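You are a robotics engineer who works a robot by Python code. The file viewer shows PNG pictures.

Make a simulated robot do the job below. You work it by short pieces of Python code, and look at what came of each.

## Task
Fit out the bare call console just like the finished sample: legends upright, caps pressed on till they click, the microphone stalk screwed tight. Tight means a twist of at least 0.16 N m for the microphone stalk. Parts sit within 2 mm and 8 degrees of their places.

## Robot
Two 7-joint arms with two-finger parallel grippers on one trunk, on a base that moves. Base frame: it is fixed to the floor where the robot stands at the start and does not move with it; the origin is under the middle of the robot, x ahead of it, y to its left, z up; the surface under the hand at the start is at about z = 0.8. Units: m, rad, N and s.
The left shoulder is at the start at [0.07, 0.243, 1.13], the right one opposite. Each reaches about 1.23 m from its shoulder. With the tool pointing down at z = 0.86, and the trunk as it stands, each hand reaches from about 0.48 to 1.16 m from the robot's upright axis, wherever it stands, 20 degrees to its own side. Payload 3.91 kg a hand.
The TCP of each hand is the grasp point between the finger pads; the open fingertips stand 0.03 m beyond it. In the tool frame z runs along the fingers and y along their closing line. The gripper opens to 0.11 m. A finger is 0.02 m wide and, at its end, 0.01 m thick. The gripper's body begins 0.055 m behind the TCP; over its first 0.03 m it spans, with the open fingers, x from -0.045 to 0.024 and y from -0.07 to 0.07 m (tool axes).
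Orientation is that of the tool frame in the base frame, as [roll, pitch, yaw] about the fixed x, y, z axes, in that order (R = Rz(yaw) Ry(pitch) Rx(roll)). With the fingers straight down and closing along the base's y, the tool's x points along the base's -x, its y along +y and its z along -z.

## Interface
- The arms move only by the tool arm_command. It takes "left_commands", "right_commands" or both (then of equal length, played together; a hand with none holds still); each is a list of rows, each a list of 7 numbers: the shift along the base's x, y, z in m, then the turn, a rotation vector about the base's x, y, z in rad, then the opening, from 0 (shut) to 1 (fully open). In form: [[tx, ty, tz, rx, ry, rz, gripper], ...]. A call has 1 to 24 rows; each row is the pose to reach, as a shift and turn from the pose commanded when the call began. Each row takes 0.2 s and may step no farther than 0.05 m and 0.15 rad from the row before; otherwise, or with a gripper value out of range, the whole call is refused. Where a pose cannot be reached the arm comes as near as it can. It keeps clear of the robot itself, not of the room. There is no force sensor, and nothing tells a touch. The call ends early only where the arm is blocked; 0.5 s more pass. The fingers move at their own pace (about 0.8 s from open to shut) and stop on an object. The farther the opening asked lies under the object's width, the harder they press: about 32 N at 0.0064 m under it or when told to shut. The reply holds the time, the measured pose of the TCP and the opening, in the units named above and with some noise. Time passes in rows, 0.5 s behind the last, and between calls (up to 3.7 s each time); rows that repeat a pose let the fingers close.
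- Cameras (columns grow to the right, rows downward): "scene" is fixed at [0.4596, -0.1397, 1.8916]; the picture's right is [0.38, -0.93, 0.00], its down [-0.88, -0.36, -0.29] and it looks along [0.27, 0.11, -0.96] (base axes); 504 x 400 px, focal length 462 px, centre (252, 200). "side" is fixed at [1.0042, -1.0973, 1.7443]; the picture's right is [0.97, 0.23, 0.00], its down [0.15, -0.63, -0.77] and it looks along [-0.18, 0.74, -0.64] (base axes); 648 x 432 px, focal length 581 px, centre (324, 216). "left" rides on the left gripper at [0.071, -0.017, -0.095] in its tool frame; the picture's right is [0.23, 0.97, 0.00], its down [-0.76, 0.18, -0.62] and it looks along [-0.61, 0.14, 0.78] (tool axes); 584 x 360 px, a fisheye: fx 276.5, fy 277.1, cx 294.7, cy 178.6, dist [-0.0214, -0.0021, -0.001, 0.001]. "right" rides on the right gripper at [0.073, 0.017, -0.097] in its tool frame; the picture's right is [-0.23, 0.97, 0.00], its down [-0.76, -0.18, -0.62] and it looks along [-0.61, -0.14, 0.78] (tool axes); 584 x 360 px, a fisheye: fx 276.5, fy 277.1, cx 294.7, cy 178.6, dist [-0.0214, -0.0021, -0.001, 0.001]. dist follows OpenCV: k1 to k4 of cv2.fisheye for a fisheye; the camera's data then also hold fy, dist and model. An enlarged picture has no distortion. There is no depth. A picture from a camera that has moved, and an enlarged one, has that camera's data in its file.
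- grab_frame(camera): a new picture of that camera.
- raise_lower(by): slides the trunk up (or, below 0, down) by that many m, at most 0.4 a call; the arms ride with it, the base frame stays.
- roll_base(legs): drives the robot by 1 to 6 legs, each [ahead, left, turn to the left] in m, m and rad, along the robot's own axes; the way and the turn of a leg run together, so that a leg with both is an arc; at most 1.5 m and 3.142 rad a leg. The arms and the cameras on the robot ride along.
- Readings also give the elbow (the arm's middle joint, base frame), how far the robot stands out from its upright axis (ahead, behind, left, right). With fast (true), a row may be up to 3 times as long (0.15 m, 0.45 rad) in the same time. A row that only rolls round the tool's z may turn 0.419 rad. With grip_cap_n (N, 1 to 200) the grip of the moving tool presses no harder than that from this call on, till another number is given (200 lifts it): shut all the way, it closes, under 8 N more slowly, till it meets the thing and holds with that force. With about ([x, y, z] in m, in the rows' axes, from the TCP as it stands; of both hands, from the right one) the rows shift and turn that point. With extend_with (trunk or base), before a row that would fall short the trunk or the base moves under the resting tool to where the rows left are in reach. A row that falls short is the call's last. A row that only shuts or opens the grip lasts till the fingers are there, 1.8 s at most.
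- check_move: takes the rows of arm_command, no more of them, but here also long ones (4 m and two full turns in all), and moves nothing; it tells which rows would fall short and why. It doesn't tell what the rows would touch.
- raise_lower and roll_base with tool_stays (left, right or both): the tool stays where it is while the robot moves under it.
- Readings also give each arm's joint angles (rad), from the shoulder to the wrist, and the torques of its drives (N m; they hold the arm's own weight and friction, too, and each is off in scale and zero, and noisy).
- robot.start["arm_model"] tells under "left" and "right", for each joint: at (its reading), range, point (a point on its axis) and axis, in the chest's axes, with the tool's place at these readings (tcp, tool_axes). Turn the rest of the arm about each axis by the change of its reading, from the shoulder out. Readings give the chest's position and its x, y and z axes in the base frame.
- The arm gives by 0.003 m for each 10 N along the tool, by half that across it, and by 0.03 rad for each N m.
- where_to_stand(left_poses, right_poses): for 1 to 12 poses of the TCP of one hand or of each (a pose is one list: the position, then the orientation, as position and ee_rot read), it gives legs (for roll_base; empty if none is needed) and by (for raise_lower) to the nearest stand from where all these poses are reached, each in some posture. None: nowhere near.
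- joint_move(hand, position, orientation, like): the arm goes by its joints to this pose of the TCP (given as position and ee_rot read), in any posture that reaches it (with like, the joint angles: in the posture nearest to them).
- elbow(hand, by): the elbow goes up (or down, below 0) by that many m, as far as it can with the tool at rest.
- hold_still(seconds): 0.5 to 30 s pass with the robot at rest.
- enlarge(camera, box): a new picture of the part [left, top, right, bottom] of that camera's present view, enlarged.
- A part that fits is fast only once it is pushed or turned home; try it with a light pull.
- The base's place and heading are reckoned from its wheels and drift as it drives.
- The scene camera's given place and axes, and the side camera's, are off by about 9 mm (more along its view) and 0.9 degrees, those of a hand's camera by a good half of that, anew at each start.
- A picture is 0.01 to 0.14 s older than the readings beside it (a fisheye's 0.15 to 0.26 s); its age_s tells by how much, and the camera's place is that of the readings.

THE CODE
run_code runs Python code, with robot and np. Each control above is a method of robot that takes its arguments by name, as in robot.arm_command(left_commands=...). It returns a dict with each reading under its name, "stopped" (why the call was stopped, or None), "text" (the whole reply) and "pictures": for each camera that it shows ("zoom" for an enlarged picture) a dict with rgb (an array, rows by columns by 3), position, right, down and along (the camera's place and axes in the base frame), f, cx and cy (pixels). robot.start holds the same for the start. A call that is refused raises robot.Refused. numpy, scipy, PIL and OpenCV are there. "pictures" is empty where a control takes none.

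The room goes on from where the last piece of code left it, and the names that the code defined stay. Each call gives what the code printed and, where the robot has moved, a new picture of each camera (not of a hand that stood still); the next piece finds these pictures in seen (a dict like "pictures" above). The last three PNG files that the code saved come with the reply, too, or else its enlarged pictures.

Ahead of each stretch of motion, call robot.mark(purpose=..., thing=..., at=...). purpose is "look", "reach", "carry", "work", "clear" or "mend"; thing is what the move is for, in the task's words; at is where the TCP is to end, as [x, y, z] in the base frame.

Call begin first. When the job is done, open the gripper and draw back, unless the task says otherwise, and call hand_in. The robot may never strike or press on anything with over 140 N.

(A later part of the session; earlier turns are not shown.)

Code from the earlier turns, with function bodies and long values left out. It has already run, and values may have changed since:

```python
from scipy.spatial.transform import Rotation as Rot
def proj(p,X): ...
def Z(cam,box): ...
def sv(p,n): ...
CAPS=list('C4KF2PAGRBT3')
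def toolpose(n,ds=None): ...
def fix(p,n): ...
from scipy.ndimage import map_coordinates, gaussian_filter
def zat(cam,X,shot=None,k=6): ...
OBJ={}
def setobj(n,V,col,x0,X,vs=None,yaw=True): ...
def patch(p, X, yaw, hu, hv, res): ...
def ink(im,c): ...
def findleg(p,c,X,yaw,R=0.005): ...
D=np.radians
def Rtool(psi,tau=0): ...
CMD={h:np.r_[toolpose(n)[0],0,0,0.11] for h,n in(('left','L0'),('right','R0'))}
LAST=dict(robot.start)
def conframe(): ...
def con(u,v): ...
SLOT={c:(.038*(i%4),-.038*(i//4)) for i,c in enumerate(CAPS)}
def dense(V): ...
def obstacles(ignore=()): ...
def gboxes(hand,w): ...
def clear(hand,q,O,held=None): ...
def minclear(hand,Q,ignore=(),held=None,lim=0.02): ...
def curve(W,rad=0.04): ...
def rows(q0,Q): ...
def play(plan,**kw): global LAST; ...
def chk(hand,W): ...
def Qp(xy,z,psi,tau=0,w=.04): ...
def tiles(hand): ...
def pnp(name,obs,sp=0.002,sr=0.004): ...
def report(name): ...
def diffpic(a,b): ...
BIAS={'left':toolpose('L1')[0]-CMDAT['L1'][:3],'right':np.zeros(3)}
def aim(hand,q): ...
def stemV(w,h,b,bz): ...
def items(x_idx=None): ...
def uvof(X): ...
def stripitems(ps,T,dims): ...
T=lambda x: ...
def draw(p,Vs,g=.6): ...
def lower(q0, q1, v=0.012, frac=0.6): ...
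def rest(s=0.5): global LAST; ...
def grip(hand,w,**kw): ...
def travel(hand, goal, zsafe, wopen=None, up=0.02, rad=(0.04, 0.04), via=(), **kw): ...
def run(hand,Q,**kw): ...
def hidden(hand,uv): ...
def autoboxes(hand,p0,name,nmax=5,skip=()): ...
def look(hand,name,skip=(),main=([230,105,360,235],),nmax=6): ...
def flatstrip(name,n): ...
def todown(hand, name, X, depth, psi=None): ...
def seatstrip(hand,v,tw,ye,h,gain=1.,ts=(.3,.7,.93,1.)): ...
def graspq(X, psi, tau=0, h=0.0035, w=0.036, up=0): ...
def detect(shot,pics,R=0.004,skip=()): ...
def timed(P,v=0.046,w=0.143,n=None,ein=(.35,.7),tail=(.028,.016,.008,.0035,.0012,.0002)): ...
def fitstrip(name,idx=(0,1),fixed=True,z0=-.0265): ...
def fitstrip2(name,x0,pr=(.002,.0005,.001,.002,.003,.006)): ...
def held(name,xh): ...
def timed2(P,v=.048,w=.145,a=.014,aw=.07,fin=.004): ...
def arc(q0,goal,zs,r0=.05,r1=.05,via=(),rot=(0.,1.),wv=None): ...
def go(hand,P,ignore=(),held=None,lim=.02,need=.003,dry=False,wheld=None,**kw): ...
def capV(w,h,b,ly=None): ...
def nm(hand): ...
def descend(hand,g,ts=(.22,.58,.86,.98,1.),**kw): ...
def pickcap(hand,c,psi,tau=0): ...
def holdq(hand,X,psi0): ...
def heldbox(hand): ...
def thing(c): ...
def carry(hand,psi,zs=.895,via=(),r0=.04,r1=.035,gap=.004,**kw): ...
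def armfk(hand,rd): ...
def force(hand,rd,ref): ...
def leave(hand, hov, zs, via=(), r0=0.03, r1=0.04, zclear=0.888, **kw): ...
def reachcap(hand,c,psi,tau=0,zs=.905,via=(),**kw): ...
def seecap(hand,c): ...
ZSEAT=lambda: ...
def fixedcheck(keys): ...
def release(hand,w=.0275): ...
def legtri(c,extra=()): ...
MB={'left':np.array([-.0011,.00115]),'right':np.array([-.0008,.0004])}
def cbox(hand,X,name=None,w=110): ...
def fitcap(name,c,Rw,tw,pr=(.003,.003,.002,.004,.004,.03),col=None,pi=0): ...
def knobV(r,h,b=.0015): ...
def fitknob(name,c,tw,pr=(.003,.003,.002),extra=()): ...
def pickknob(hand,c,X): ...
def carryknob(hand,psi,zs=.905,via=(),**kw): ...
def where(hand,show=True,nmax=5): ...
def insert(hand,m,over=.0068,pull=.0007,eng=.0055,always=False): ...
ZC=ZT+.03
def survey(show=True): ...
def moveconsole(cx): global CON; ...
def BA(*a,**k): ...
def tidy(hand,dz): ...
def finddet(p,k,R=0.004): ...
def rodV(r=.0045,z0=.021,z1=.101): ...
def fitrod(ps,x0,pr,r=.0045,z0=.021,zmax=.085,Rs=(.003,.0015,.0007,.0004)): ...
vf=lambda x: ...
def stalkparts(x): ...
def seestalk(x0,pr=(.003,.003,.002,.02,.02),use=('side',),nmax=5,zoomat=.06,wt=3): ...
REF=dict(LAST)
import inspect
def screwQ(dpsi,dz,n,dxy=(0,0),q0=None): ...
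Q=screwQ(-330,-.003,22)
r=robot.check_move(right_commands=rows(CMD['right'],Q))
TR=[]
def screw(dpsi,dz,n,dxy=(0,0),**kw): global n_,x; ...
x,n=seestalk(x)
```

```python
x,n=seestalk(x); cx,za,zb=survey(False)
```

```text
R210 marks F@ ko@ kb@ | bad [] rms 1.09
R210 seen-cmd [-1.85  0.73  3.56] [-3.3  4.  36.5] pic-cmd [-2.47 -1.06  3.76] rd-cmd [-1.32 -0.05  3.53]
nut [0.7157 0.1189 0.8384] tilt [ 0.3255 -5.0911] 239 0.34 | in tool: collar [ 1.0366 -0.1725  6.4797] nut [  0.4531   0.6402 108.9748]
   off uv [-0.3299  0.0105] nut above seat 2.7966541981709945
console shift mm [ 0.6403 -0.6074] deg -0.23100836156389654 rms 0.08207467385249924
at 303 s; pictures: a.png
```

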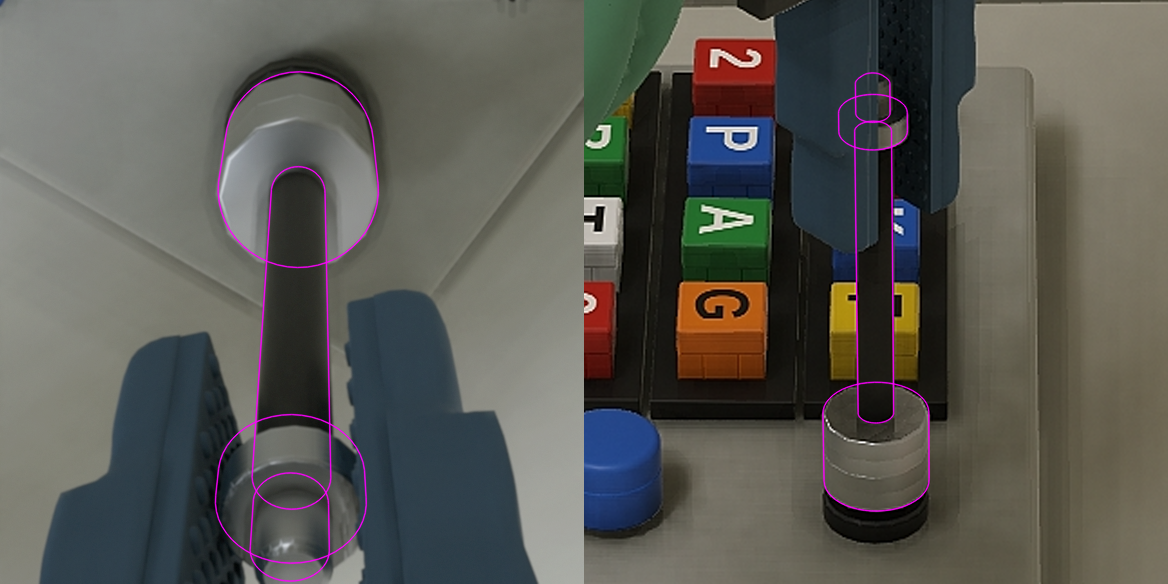

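```python
ZS=[zat('side',np.r_[x[:2],ZC+.03])]
screw(-110,-.0006,6)
rest(.5)
x,n=seestalk(x); ZS.append(zat('side',np.r_[con(*SLOT['stalk']),ZC+.03])); cx,za,zb=survey(False)
```

```text
t 304.1 right n 6 cmd [0.718  0.1178 0.9432] -144.0 err [-2.9 -1.3  3.8] [3.5 1.3 2.7] w 0.0156
j7 0.778 tq [52.85, -0.63, 17.15, -0.39, -0.97, -0.28, 0.0] force [-3.4 -2.2  5.4]
t 304.6 chest [0.0085, 0.0039, 1.1292] [0.0073, 0.004, 1.0]
R211 marks F@ 2@ 4@ T@ C@ B@ TALK@ P@ G@ K@ R@ A@ 3@ | bad [] rms 0.59
R211 seen-cmd [-2.4   0.63  3.31] [1.4 2.4 5.8] pic-cmd [-1.96 -0.73  4.36] rd-cmd [-2.92 -1.25  3.83]
nut [0.7159 0.1185 0.8382] tilt [-0.2309 -0.2614] 232 0.44 | in tool: collar [0.3237 0.0222 5.755 ] nut [  0.4418   0.3148 108.2545]
   off uv [0.0663 0.1407] nut above seat 2.6618184045526014
console shift mm [ 0.675  -0.6203] deg -0.1539538977908862 rms 0.07819291598227598
at 305 s; pictures: scene, right, side, a.png
```

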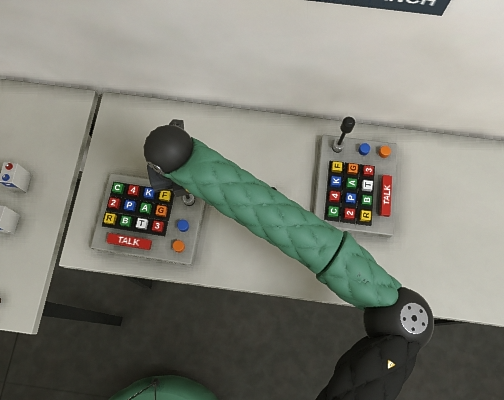

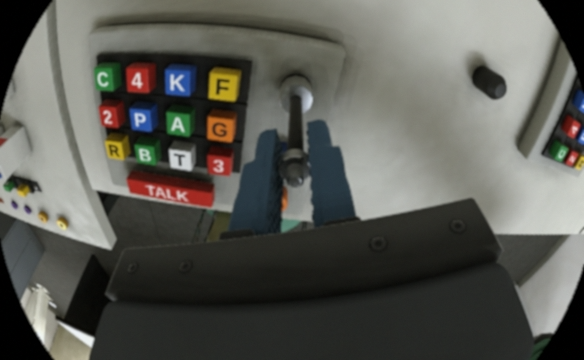

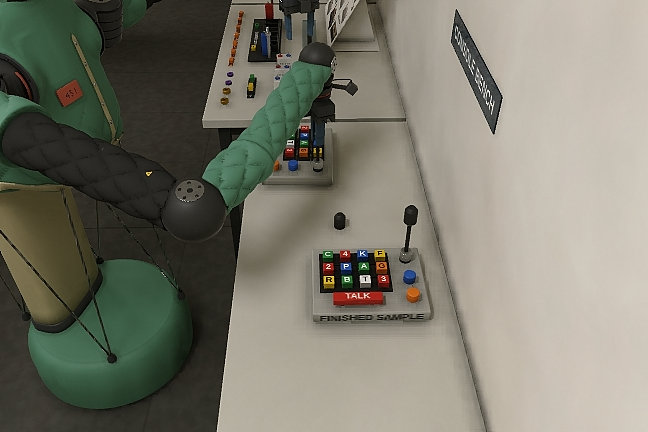

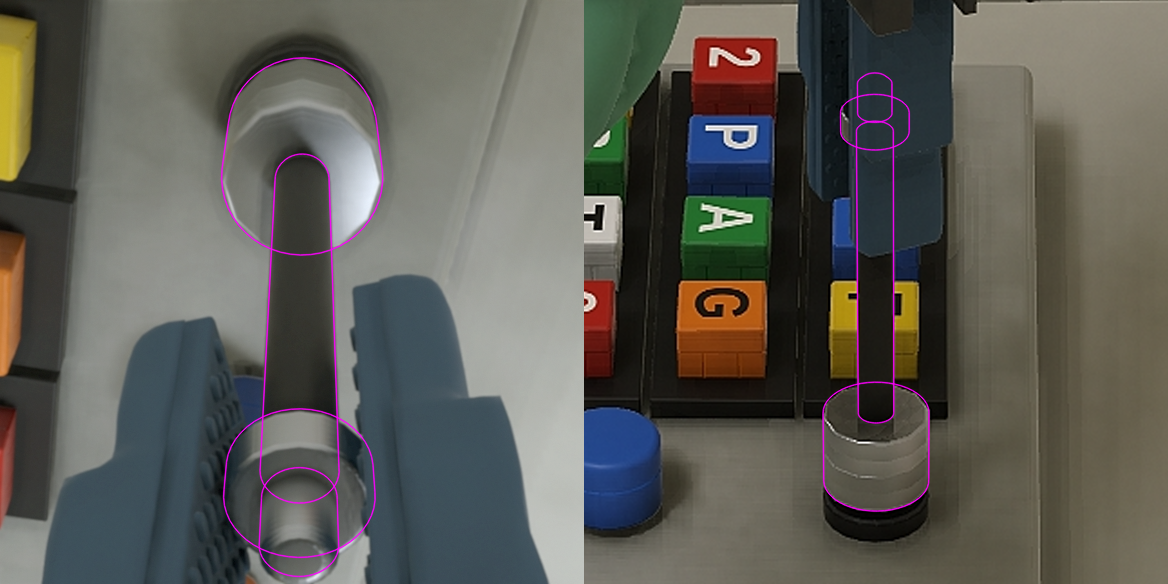

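```python
import cv2
def crop(p,X,half=.025,out=500):
    uv=proj(p,X)[0]; d=np.linalg.norm(np.array(X)-p['position']); s=half*p['f']/d
    k=out/(2*s); M=np.array([[k,0,out/2-k*uv[0]],[0,k,out/2-k*uv[1]]]); return cv2.warpAffine(np.ascontiguousarray(p['rgb']),M,(out,out),flags=cv2.INTER_CUBIC)
Xs=np.r_[con(*SLOT['stalk']),ZC+.012]
Xsam=np.array([0.982,-0.1665,ZC+.012])
zs=zat('side',Xsam)
sv(np.hstack([crop(ZS[0],Xs),crop(ZS[1],Xs),crop(zs,Xsam)]),'a.png')
```

```text
at 305 s; pictures: a.png
```

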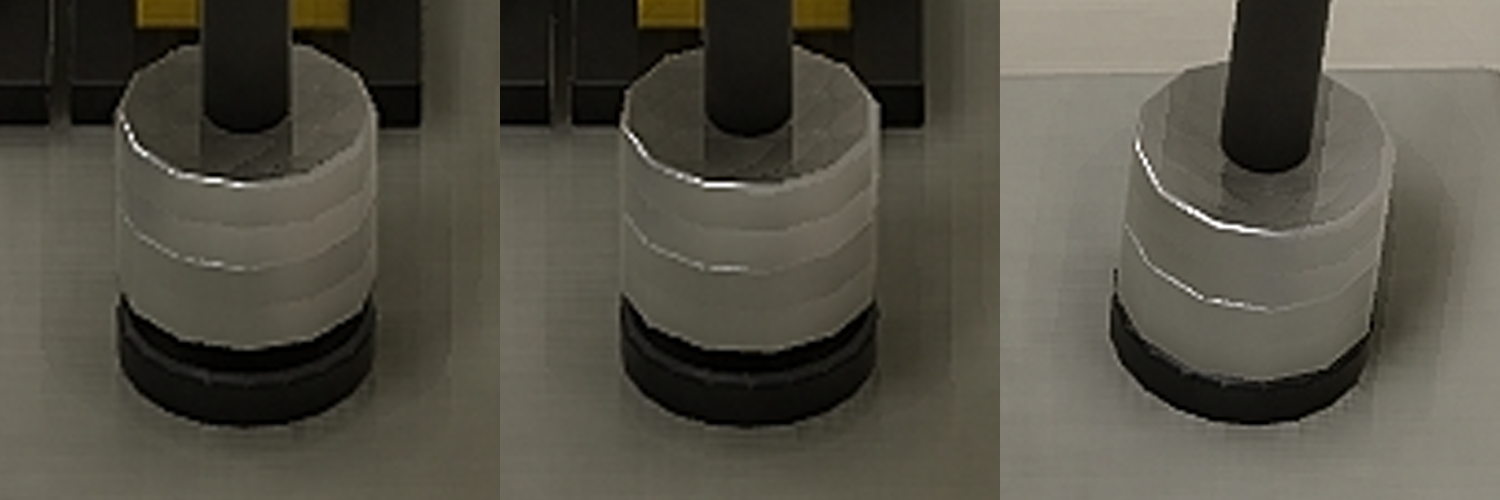

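```python
for dp in(-100,-110,-120,-125):
    r=robot.check_move(right_commands=rows(CMD['right'],screwQ(dp,-.0004,6))); print(dp,r['text'][:300])
print(LAST['right_joint angles'])
```

```text
-100 every row is in reach
-110 every row is in reach
-120 every row is in reach
-125 every row is in reach
[1.433, 0.302, -1.384, 1.733, -1.682, 1.728, 0.778]
at 305 s; pictures: scene, side
```

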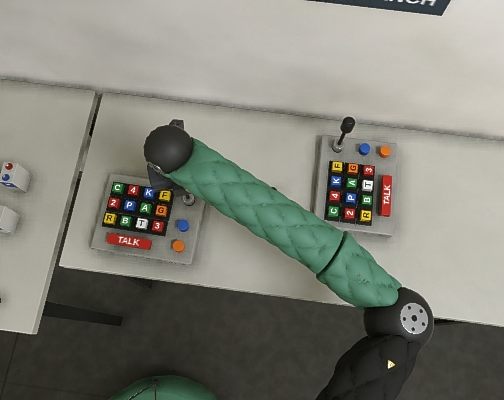

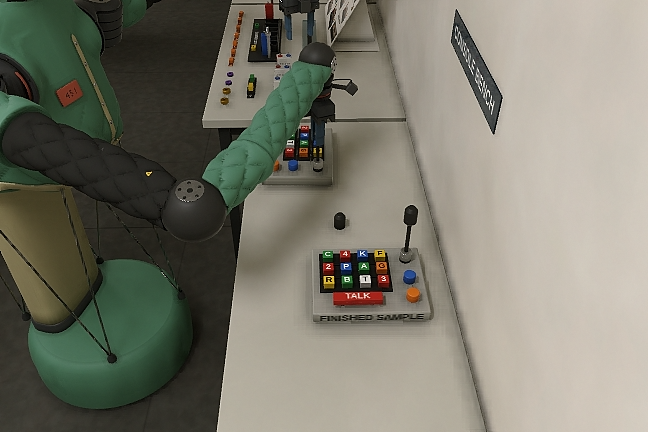

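```python
screw(-120,-.0003,6,dxy=(.0003,0))
ZS.append(zat('side',np.r_[con(*SLOT['stalk']),ZC+.03])); cx,za,zb=survey(False)
sv(np.hstack([crop(z,Xs) for z in ZS[-3:]]),'a.png')
def rowsU(q0,Q): return [[*(q[:3]-q0[:3]).tolist(),0.,0.,float(q[3]-q0[3]),float(np.clip(q[5]/.11,0,1))] for q in Q]
r=robot.check_move(right_commands=rowsU(CMD['right'],screwQ(330,0,14))); print(r['text'][:500])
```

```text
t 306.2 right n 6 cmd [0.7183 0.1178 0.9429] -264.0 err [-3.1 -0.9  3.6] [ 2.2 -1.4  5.1] w 0.0156
j7 2.873 tq [53.05, -1.9, 16.31, 0.62, -0.33, -0.15, -0.1] force [-0.3 -2.2  5.8]
console shift mm [ 0.725  -0.6516] deg -0.18139392216873854 rms 0.07909845980912406
every row is in reach
at 306 s; pictures: scene, right, side, a.png
```

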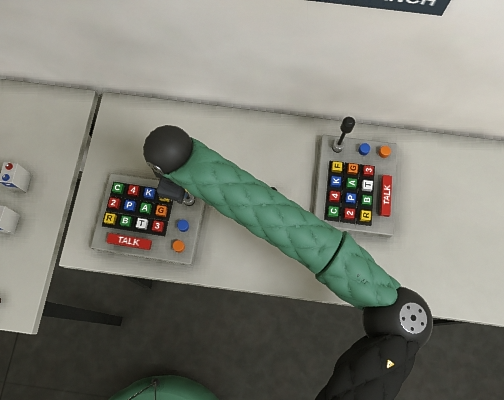

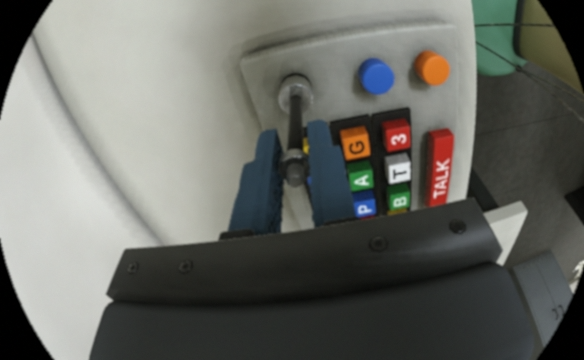

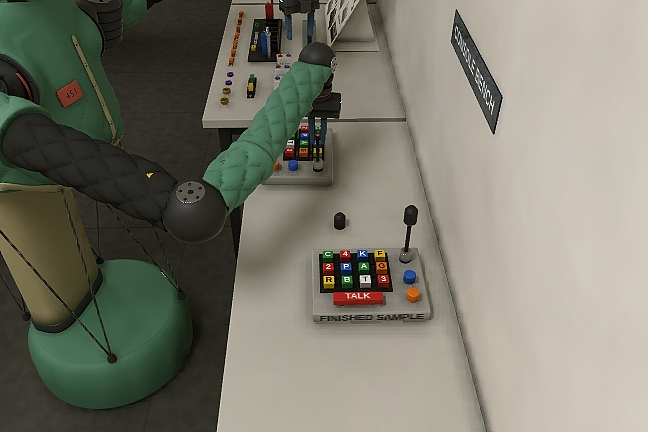

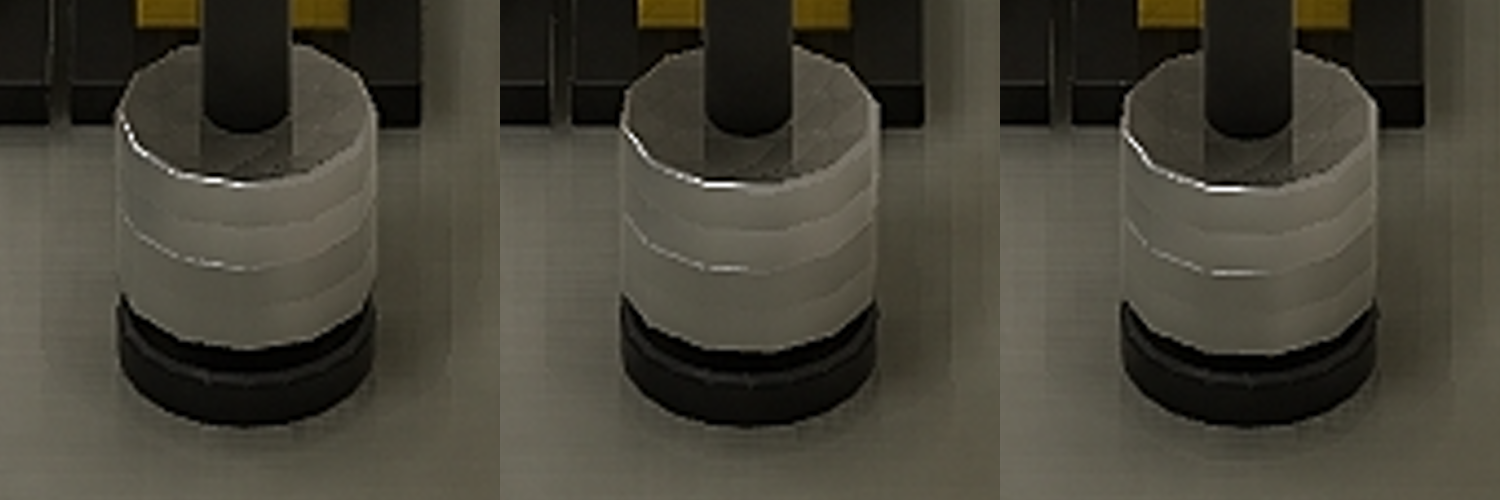

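```python
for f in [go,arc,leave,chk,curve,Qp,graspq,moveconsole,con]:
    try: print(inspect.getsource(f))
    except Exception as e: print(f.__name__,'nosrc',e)
print({k:(v if k in('con','console','head','stalk') else '') for k,v in OBJ.items()})
print({k:np.round(v,4) for k,v in SLOT.items()}); print(BIAS,MB)
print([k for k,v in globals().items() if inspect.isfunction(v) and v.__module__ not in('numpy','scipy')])
```

```text
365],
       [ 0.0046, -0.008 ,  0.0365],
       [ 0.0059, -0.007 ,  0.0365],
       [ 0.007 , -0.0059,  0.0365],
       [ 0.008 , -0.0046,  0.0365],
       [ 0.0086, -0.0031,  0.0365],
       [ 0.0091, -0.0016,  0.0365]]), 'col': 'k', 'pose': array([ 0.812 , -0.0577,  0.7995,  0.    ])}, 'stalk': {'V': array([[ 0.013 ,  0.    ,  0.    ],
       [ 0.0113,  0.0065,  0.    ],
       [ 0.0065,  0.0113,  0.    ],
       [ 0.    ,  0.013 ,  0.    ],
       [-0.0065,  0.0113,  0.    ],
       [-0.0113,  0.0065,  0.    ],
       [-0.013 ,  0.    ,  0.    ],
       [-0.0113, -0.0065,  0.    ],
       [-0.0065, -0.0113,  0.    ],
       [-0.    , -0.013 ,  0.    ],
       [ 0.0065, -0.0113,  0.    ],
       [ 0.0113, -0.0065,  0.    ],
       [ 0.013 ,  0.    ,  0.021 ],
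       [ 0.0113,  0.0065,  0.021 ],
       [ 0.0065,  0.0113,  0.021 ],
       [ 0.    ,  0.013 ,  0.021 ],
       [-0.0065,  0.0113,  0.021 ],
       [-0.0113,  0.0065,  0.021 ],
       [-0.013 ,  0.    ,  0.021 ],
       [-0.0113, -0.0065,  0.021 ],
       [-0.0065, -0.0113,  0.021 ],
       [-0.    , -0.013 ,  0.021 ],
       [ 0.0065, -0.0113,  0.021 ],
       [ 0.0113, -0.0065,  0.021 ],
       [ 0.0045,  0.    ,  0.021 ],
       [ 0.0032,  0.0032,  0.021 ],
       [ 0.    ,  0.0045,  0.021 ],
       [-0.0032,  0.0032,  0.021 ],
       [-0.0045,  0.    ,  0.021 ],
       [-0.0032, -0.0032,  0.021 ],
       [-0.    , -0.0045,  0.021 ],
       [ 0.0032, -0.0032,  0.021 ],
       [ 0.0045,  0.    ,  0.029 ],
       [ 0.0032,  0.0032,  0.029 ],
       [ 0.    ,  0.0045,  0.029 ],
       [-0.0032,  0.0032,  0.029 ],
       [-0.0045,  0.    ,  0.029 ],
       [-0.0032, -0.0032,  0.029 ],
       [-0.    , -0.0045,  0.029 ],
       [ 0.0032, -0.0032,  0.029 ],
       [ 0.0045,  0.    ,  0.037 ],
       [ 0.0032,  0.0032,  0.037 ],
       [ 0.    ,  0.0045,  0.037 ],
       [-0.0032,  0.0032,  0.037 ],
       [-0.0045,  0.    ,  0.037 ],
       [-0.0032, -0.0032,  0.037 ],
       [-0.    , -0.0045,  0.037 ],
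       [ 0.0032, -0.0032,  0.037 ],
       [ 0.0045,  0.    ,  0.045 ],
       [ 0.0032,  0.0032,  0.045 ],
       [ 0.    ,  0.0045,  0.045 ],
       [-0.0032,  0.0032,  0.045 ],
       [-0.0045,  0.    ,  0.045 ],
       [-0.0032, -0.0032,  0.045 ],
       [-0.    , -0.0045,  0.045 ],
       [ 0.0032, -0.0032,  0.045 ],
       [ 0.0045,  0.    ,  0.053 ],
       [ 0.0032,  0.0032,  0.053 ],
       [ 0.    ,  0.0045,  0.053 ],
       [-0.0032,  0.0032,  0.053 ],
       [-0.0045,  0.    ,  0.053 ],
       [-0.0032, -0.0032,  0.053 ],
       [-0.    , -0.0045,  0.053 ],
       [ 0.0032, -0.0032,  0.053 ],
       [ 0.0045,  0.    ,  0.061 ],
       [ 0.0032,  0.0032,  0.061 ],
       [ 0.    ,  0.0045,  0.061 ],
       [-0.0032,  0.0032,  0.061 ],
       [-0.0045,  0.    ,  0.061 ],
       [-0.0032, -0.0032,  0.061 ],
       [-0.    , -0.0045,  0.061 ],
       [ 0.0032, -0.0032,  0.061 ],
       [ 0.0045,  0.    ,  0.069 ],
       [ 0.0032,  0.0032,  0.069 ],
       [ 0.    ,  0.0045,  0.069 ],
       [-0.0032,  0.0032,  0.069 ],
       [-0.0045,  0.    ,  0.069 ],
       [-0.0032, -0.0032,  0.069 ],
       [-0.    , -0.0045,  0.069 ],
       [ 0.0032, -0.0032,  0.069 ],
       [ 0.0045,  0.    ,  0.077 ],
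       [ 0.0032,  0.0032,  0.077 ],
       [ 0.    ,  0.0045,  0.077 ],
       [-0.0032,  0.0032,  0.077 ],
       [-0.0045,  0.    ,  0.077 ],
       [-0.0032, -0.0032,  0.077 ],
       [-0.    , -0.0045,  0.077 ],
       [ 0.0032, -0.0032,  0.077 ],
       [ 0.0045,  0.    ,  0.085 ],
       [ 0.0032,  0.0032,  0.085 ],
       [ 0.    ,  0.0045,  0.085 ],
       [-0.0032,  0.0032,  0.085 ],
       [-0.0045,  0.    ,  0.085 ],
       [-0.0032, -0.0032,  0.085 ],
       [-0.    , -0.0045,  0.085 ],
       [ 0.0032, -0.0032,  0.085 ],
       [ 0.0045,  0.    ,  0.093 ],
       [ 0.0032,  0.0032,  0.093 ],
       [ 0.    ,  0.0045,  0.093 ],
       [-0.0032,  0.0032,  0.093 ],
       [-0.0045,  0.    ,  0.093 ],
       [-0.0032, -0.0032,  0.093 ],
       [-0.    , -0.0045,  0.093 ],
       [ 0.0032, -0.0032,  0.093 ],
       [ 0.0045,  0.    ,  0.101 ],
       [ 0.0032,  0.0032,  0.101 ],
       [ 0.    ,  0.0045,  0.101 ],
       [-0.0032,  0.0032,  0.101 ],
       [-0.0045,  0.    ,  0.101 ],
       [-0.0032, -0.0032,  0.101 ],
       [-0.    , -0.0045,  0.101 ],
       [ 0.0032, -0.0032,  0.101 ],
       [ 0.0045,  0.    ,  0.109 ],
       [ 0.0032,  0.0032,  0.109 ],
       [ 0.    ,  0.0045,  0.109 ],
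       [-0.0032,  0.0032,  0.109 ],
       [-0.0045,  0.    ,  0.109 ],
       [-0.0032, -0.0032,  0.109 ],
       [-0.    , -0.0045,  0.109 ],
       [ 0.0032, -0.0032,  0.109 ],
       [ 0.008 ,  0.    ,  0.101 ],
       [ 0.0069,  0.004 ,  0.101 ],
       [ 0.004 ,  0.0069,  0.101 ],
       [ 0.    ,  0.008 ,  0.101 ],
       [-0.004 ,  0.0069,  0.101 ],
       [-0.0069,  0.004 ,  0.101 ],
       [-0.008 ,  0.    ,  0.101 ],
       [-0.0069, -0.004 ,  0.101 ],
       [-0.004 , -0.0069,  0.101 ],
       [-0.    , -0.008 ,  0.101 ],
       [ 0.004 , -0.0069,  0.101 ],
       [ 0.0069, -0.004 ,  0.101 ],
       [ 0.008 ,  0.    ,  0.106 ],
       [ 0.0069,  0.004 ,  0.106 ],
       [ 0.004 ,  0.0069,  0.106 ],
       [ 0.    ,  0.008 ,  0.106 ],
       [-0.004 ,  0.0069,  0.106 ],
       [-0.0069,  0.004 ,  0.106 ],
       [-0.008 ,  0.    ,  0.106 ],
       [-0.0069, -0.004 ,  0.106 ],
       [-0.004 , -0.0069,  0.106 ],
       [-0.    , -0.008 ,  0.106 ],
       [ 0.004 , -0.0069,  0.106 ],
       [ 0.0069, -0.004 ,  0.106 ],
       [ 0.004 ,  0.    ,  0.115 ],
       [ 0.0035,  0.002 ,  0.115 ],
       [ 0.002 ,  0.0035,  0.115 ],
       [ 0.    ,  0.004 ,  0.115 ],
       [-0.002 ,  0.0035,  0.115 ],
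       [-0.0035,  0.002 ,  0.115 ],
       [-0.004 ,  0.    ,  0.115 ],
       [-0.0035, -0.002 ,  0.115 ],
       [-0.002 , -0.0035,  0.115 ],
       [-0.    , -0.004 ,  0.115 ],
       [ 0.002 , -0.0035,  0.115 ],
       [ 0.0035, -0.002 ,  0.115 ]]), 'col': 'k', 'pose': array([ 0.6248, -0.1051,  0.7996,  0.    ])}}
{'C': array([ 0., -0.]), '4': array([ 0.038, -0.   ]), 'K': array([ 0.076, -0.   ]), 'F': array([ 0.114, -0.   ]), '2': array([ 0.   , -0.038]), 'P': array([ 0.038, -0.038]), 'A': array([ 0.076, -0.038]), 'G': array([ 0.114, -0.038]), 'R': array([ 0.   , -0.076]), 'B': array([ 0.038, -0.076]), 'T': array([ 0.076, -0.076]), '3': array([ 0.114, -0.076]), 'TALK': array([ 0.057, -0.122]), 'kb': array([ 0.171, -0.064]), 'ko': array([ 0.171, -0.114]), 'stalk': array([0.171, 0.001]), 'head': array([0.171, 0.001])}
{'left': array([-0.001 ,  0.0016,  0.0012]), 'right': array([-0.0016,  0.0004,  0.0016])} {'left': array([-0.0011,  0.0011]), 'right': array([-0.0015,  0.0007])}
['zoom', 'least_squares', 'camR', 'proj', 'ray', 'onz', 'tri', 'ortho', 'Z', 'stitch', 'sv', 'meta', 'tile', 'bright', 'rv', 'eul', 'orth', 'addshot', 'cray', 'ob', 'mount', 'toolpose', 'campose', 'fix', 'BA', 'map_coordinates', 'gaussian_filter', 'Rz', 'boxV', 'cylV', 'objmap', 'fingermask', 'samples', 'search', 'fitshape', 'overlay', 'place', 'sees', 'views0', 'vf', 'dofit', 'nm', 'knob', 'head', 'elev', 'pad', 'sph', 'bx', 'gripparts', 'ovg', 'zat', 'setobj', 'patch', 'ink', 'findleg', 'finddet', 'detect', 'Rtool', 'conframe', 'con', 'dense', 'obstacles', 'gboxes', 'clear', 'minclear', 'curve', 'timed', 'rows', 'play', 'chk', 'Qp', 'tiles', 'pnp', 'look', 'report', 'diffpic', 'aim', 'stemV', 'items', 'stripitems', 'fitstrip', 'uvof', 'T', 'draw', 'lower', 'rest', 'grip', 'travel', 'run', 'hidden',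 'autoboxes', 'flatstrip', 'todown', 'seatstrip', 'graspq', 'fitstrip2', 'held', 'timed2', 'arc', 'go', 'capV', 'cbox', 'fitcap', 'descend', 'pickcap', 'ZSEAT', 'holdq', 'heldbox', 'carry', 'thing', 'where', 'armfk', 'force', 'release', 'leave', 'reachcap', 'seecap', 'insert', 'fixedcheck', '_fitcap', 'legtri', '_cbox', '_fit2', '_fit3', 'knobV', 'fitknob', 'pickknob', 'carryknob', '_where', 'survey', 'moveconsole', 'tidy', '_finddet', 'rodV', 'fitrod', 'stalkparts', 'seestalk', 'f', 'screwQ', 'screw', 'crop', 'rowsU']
at 306 s; pictures: none, as the robot has not moved
```

```python
for k,v in OBJ.items():
    if k not in CAPS: print(k,np.round(v['V'].min(0),4),np.round(v['V'].max(0),4),np.round(v['pose'],4))
p=fix(Z('scene',[80,160,220,271]),'scene')
im=np.ascontiguousarray(p['rgb']).copy()
for u in np.arange(-.04,.221,.02):
    for v in np.arange(-.16,.061,.02):
        uv=proj(p,np.r_[con(u,v),ZC])[0]; cv2.circle(im,(int(uv[0]),int(uv[1])),2,(255,0,255) if abs(u)>1e-6 and abs(v)>1e-6 else (0,255,255),-1)
sv(cv2.resize(im,None,fx=2,fy=2),'a.png')
```

```text
TALK [-0.0107 -0.0497  0.    ] [0.0107 0.0497 0.015 ] [0.5704 0.202  0.8365 0.2264]
st1 [-0.076  -0.0178  0.    ] [0.076  0.0178 0.006 ] [ 0.6891  0.2293  0.8292 -1.3438]
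st2 [-0.076  -0.0178  0.    ] [0.076  0.0178 0.006 ] [ 0.6151  0.2122  0.8292 -1.3438]
st3 [-0.076  -0.0178  0.    ] [0.076  0.0178 0.006 ] [ 0.6525  0.2207  0.8296 -1.3449]
ko [-0.0128 -0.0128  0.    ] [0.0128 0.0128 0.0185] [ 0.6037  0.0927  0.833  -0.0046]
kb [-0.0128 -0.0128  0.    ] [0.0128 0.0128 0.0185] [0.6524 0.104  0.833  0.    ]
head [-0.0139 -0.0139  0.    ] [0.0139 0.0139 0.0365] [ 0.812  -0.0577  0.7995  0.    ]
stalk [-0.013 -0.013  0.   ] [0.013 0.013 0.115] [ 0.6248 -0.1051  0.7996  0.    ]
at 306 s; pictures: a.png
```

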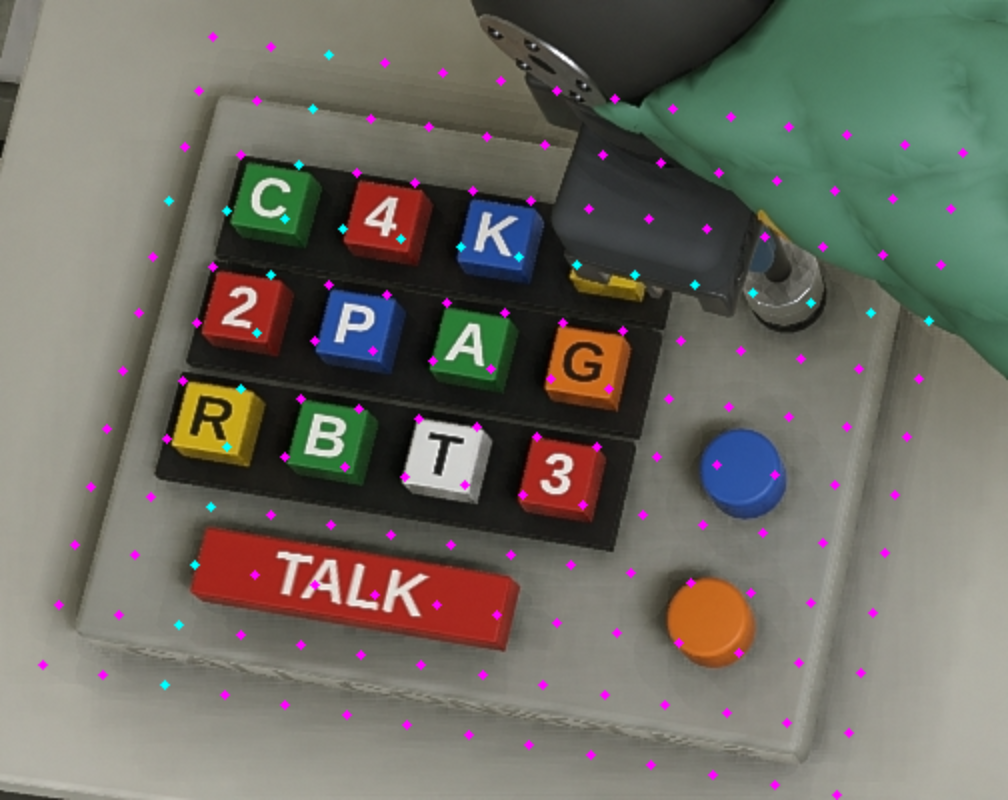

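```python
def rows(q0,Q):
    R0_=Rtool(q0[3],q0[4]); out=[]
    for q in Q:
        r=[0.,0.,q[3]-q0[3]] if abs(q[4]-q0[4])<1e-9 else Rot.from_matrix(Rtool(q[3],q[4])@R0_.T).as_rotvec()
        out.append([*(q[:3]-q0[:3]),*r,float(np.clip(q[5]/0.11,0,1))])
    return np.array(out).tolist()
def ease(n):
    v=np.ones(n); v[0]=v[-1]=.5; return np.cumsum(v)/v.sum()
def screwQ(dpsi,dz,n,dxy=(0,0),q0=None):
    q0=CMD['right'].copy() if q0 is None else q0; s=ease(n) if n>2 else np.arange(1,n+1)/n
    Q=np.repeat(q0[None],n,0); Q[:,3]+=D(dpsi)*s; Q[:,2]+=dz*s; Q[:,:2]+=np.array(dxy)*s[:,None]; return Q
moveconsole(cx)
OBJ['stalk']['pose']=np.array([*con(*SLOT['stalk']),ZC+.008,0])
SPOT=con(-.0145,-.123); hov=aim('left',Qp(SPOT,ZC+.03+.006,-50,0,0.))
P=arc(CMD['left'],hov,1.0,.01,.12); P=curve([CMD['left'],np.r_[hov[:2],.99,hov[3:]],hov],[.10])
QL=timed2(P); C=P[::3].copy(); C[:,:3]+=BIAS['left']; print(len(QL),minclear('left',np.vstack([C,hov+np.r_[BIAS['left']-[0,0,.0055],0,0,0]]),lim=.04))
q1=CMD['right'].copy(); q1[5]=.034
QR=screwQ(330,.0012,16,dxy=(-.0005,.0002),q0=q1); print(np.diff(QR[:,3]).max(),QR[-1])
n_=max(len(QL),len(QR)); padq=lambda Q:np.vstack([Q,np.repeat(Q[-1:],n_-len(Q),0)])
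print(robot.check_move(left_commands=rows(CMD['left'],padq(QL)),right_commands=rows(CMD['right'],padq(QR)))['text'])
print(np.round(QL,3))
```

```text
12 {'R': (16.5, 'finger', 30), 'TALK': (4.0, 'finger', 30), 'st2': (15.6, 'tip', 30), 'posts': (21.6, 'tip', 29), 'console': (0.5, 'tip', 30)}
0.3839724354387526 [0.7178 0.118  0.9441 1.1519 0.     0.034 ]
every row is in reach
[[ 0.56   0.531  1.029 -0.873  0.     0.058]
 [ 0.559  0.505  1.025 -0.873  0.     0.052]
 [ 0.559  0.462  1.019 -0.873  0.     0.043]
 [ 0.558  0.417  1.012 -0.873  0.     0.033]
 [ 0.557  0.371  1.005 -0.873  0.     0.022]
 [ 0.556  0.326  0.993 -0.873  0.     0.013]
 [ 0.555  0.293  0.97  -0.873  0.     0.005]
 [ 0.555  0.274  0.937 -0.873  0.     0.001]
 [ 0.555  0.27   0.902 -0.873  0.     0.   ]
 [ 0.555  0.27   0.88  -0.873  0.     0.   ]
 [ 0.555  0.27   0.869 -0.873  0.     0.   ]
 [ 0.555  0.27   0.864 -0.873  0.     0.   ]]
at 306 s; pictures: scene, side
```

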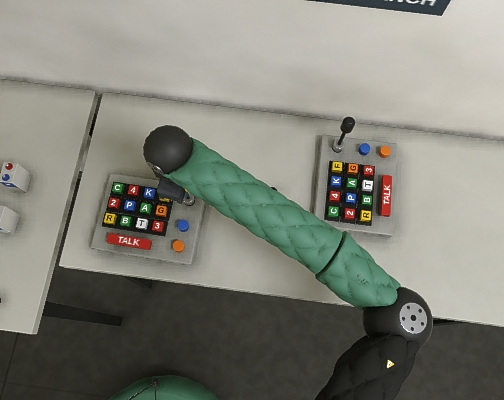

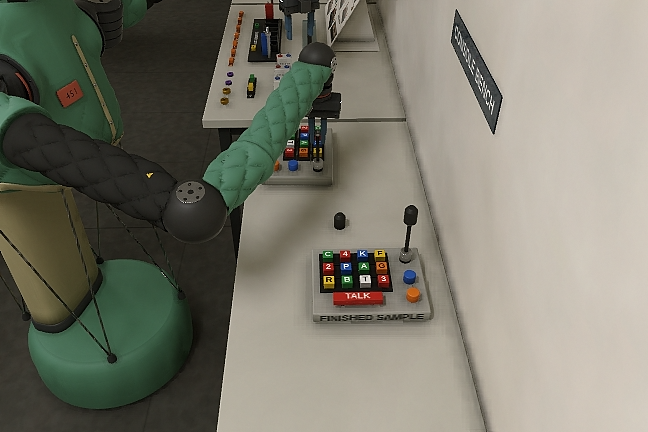

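```python
hov=aim('left',Qp(SPOT,ZC+.03+.005,-75,0,0.))
P=curve([CMD['left'],np.r_[hov[:2],.99,hov[3:]],hov],[.10]); QL=timed2(P)
QL=np.vstack([QL]+[hov-[0,0,d,0,0,0] for d in(.003,.006,.0085,.0095)])
C=np.vstack([P[::3],hov-[0,0,.0045,0,0,0]]); C[:,:3]+=BIAS['left']; print(len(QL),minclear('left',C,lim=.02))
robot.mark(purpose='work',thing='microphone stalk',at=CMD['right'][:3].tolist())
w=grip('right',.034); assert w>.031,w
QR=screwQ(330,.0012,16,dxy=(-.0005,.0002))
n_=max(len(QL),len(QR)); t=robot.check_move(left_commands=rows(CMD['left'],padq(QL)),right_commands=rows(CMD['right'],padq(QR)))['text']; assert 'every row is in reach' in t,t
robot.mark(purpose='reach',thing='call console',at=(QL[-1][:3]+[0,0,.0045]).tolist())
refL=dict(LAST)
play({'left':QL,'right':QR})
print(LAST['right_joint angles'],LAST['right_joint torques'],LAST['left_joint torques'])
x,n=seestalk([*con(*SLOT['stalk']),ZC+.008,0,0]); cx,za,zb=survey(False)
```

```text
16 {'TALK': (9.5, 'finger', 30), 'console': (0.5, 'tip', 30), 'st2': (18.7, 'tip', 29), 'R': (19.8, 'finger', 30)}
t 307.0 right n 1 cmd [0.7183 0.1178 0.9429] -264.0 err [-1.8 -0.7  2.7] [-0.1  0.6  3.1] w 0.0343
t 310.7 left n 16 cmd [0.555  0.2696 0.8539] -75.0 err [-1.2  1.   6. ] [-0.8 -5.  -3.6] w 0.0
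t 310.7 right n 16 cmd [0.7178 0.118  0.9441] 66.0 err [-0.5  0.3  1.7] [-3.9  1.1  2.7] w 0.0343
[1.529, 0.307, -1.496, 1.73, -1.609, 1.639, -2.876] [56.11, -1.05, 17.29, -0.67, 0.09, 0.42, -0.03] [25.21, 7.54, 10.29, 5.95, 0.98, 0.13, -0.19]
R212 marks 2@ 4@ T@ C@ B@ TALK@ P@ G@ K@ R@ A@ 3@ | bad ['kb@'] rms 0.72
R212 seen-cmd [-0.71  1.19  0.68] [ -3.5   0.3 -13.9] pic-cmd [-0.46  1.61  2.08] rd-cmd [-0.52  0.35  1.73]
nut [0.716  0.1178 0.8323] tilt [-0.2732 -0.4561] 257 0.38 | in tool: collar [1.6281 0.5172 9.9521] nut [  1.2946   0.5885 112.4516]
   off uv [-0.0144  0.0499] nut above seat -3.257641492460989
console shift mm [-0.0504  0.0283] deg 0.00913788393414161 rms 0.0930343187463794
at 311 s; pictures: scene, right, left, side, a.png
```

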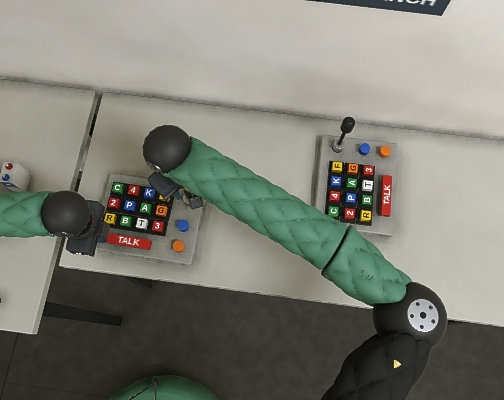

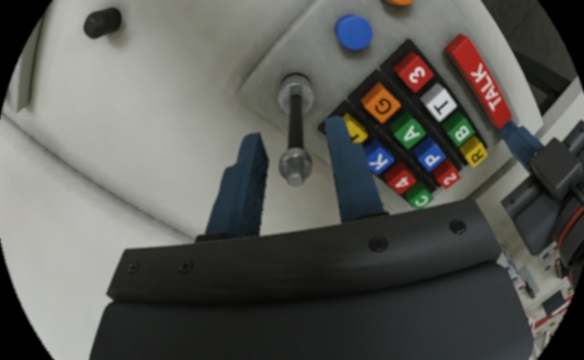

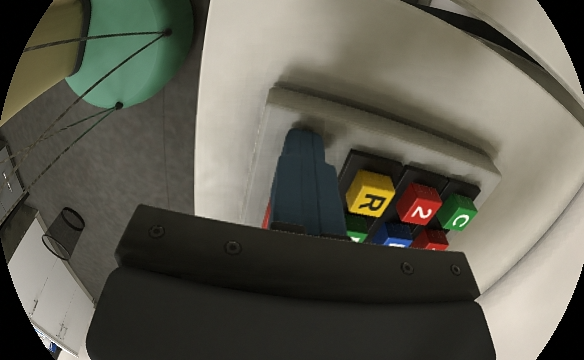

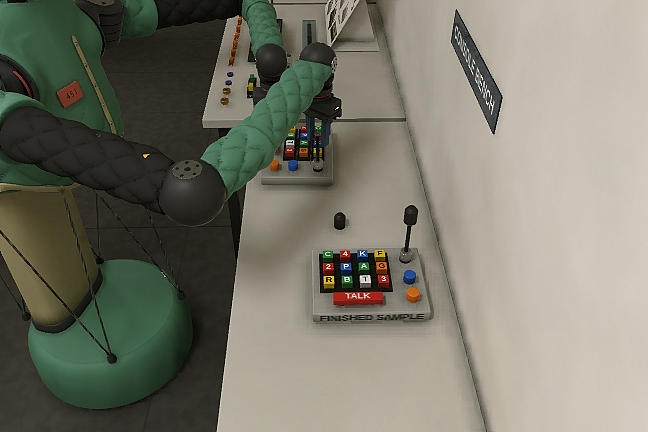

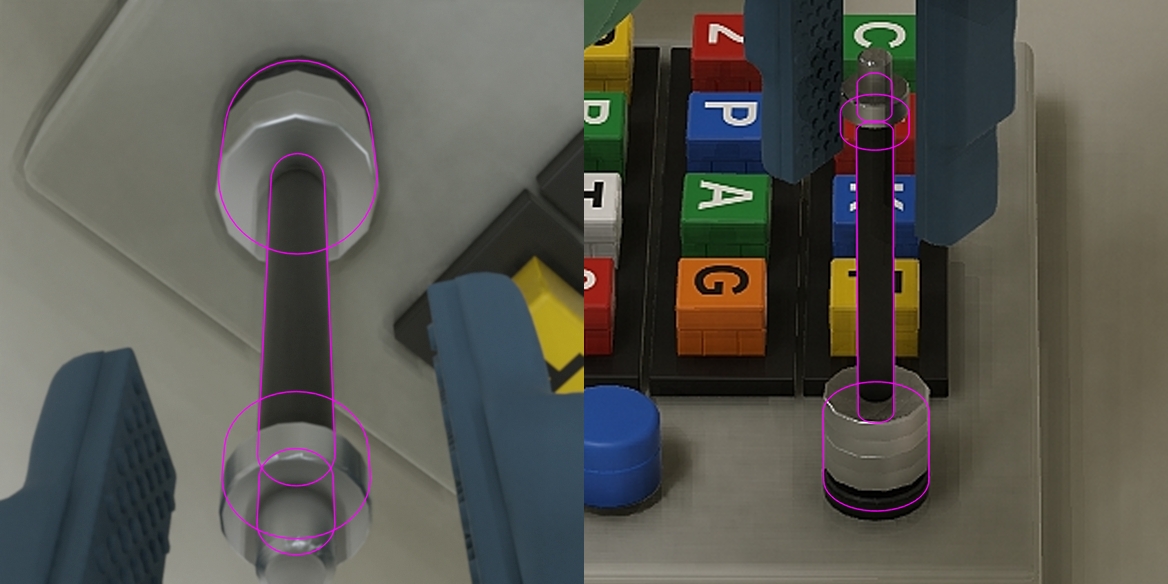

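```python
x,n=seestalk([*con(*SLOT['stalk']),ZC+.0081,0,0],pr=(.002,.002,.0001,.005,.005))
ZS.append(zat('side',np.r_[con(*SLOT['stalk']),ZC+.03]))
print(toolpose(n)[0],x)
```

```text
R213 marks 2@ 4@ T@ C@ B@ TALK@ P@ G@ K@ R@ A@ 3@ | bad ['kb@'] rms 0.72
R213 seen-cmd [-0.71  1.19  0.68] [ -3.5   0.2 -13.9] pic-cmd [-0.46  1.61  2.08] rd-cmd [-0.52  0.35  1.73]
nut [0.716  0.1179 0.8383] tilt [0.437  0.4982] 236 0.31 | in tool: collar [1.639  0.4408 4.0083] nut [  1.2802   0.632  106.5075]
   off uv [-0.0717  0.0301] nut above seat 2.6873232810628087
[0.7171 0.1191 0.9448] [0.716  0.1179 0.8383 0.0004 0.0005]
at 311 s; pictures: a.png
```

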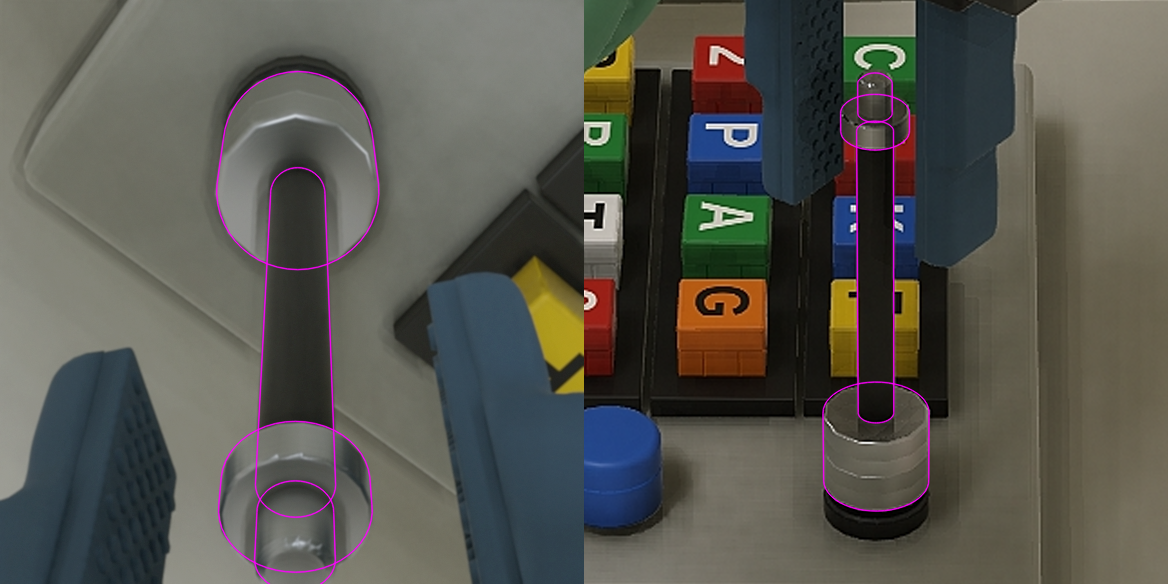

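```python
robot.mark(purpose='work',thing='microphone stalk',at=[0.716,0.1179,0.944])
q=CMD['right'].copy(); q[:2]+=[-.0009,-.0008]; q2=q.copy(); q2[5]=.007
play({'right':np.array([q,q2,q2,q2])}); assert .014<LAST['right_grip_width']<.017
screw(-330,-.0017,16,dxy=(.0007,.0004))
ZS.append(zat('side',np.r_[con(*SLOT['stalk']),ZC+.03])); cx,za,zb=survey(False)
sv(np.hstack([crop(z,Xs) for z in ZS[-3:]]),'a.png')
```

```text
t 311.9 right n 4 cmd [0.7169 0.1172 0.9441] 66.0 err [-1.1 -0.2  0.7] [-4.3  2.6  2.7] w 0.015
t 315.5 right n 16 cmd [0.7176 0.1176 0.9424] -264.0 err [-1.   0.4  1.4] [-3.   0.3 -1.9] w 0.015
j7 2.882 tq [55.25, -3.9, 17.65, 0.73, -0.14, -0.18, 0.02] force [ 0.6 -3.2  3. ]
console shift mm [0.0102 0.0085] deg -0.013263306606684046 rms 0.07923108662585414
at 316 s; pictures: scene, right, side, a.png
```

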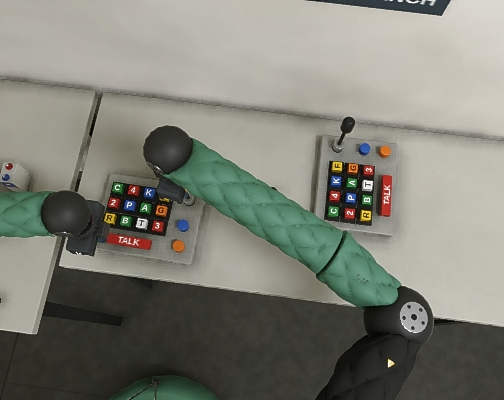

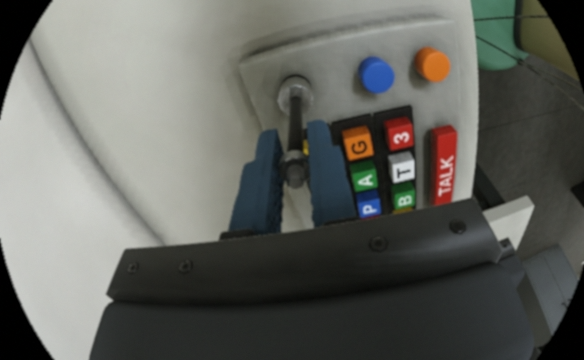

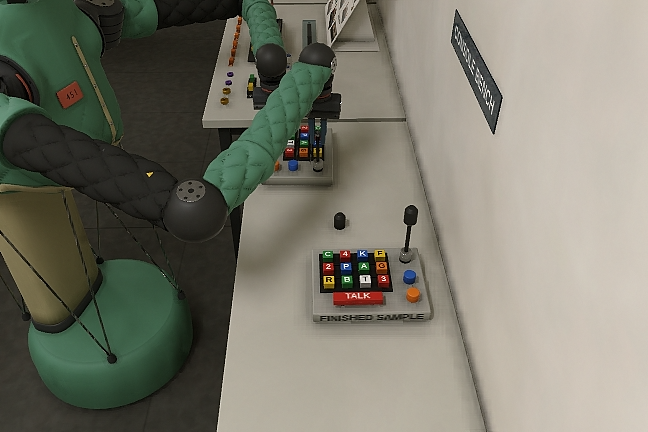

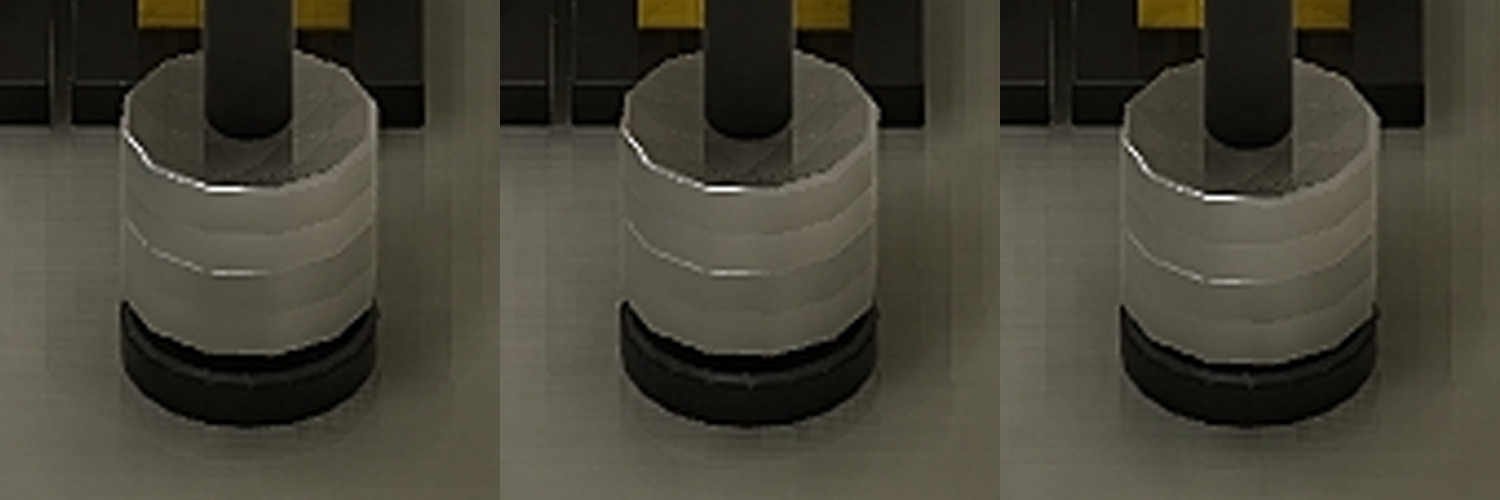

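```python
def front(p,C,r,zs,ang=np.linspace(-.5,.5,41)):
    d=p['position'][:2]-C[:2]; a0=np.arctan2(d[1],d[0]); g=p['rgb'].astype(float).mean(2); out=[]
    for z in zs:
        X=np.c_[C[0]+r*np.cos(a0+ang),C[1]+r*np.sin(a0+ang),np.full(len(ang),z)]; uv=proj(p,X); out.append(map_coordinates(g,[uv[:,1],uv[:,0]],order=1).mean())
    return np.array(out)
zz=np.arange(-.004,.030,.00005)
def edges(p,C):
    v=front(p,C,.0126,ZC+zz); g=gaussian_filter(v,3,order=1)
    def pk(lo,hi,s,a=g):
        m=(zz>lo)&(zz<hi); return zz[m][np.argmax(s*a[m])]*1000
    base=pk(-.003,.003,-1); nb=pk(.004,.012,1); vs=gaussian_filter(v,2)-gaussian_filter(v,12)
    return np.round([base,nb,nb-base,pk(nb/1000+.008,nb/1000+.012,1,vs)-base,pk(nb/1000+.018,nb/1000+.0205,1,vs)-base],2)
for z in ZS: print(edges(z,con(*SLOT['stalk'])))
for dx in(-.001,0,.001): print('sample',edges(zs,np.array([0.982+dx,-0.1665])))
```

```text
[ 0.05  9.65  9.6  19.5  29.5 ]
[ 0.05  9.3   9.25 19.25 29.2 ]
[-0.    8.85  8.85 18.85 28.9 ]
[-0.    8.85  8.85 18.8  28.85]
[-0.    7.75  7.75 17.75 27.7 ]
sample [ 0.3   6.15  5.85 16.3  26.35]
sample [ 0.25  6.55  6.3  16.25 26.55]
sample [ 0.35  6.75  6.4  16.1  26.3 ]
at 316 s; pictures: none, as the robot has not moved
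```

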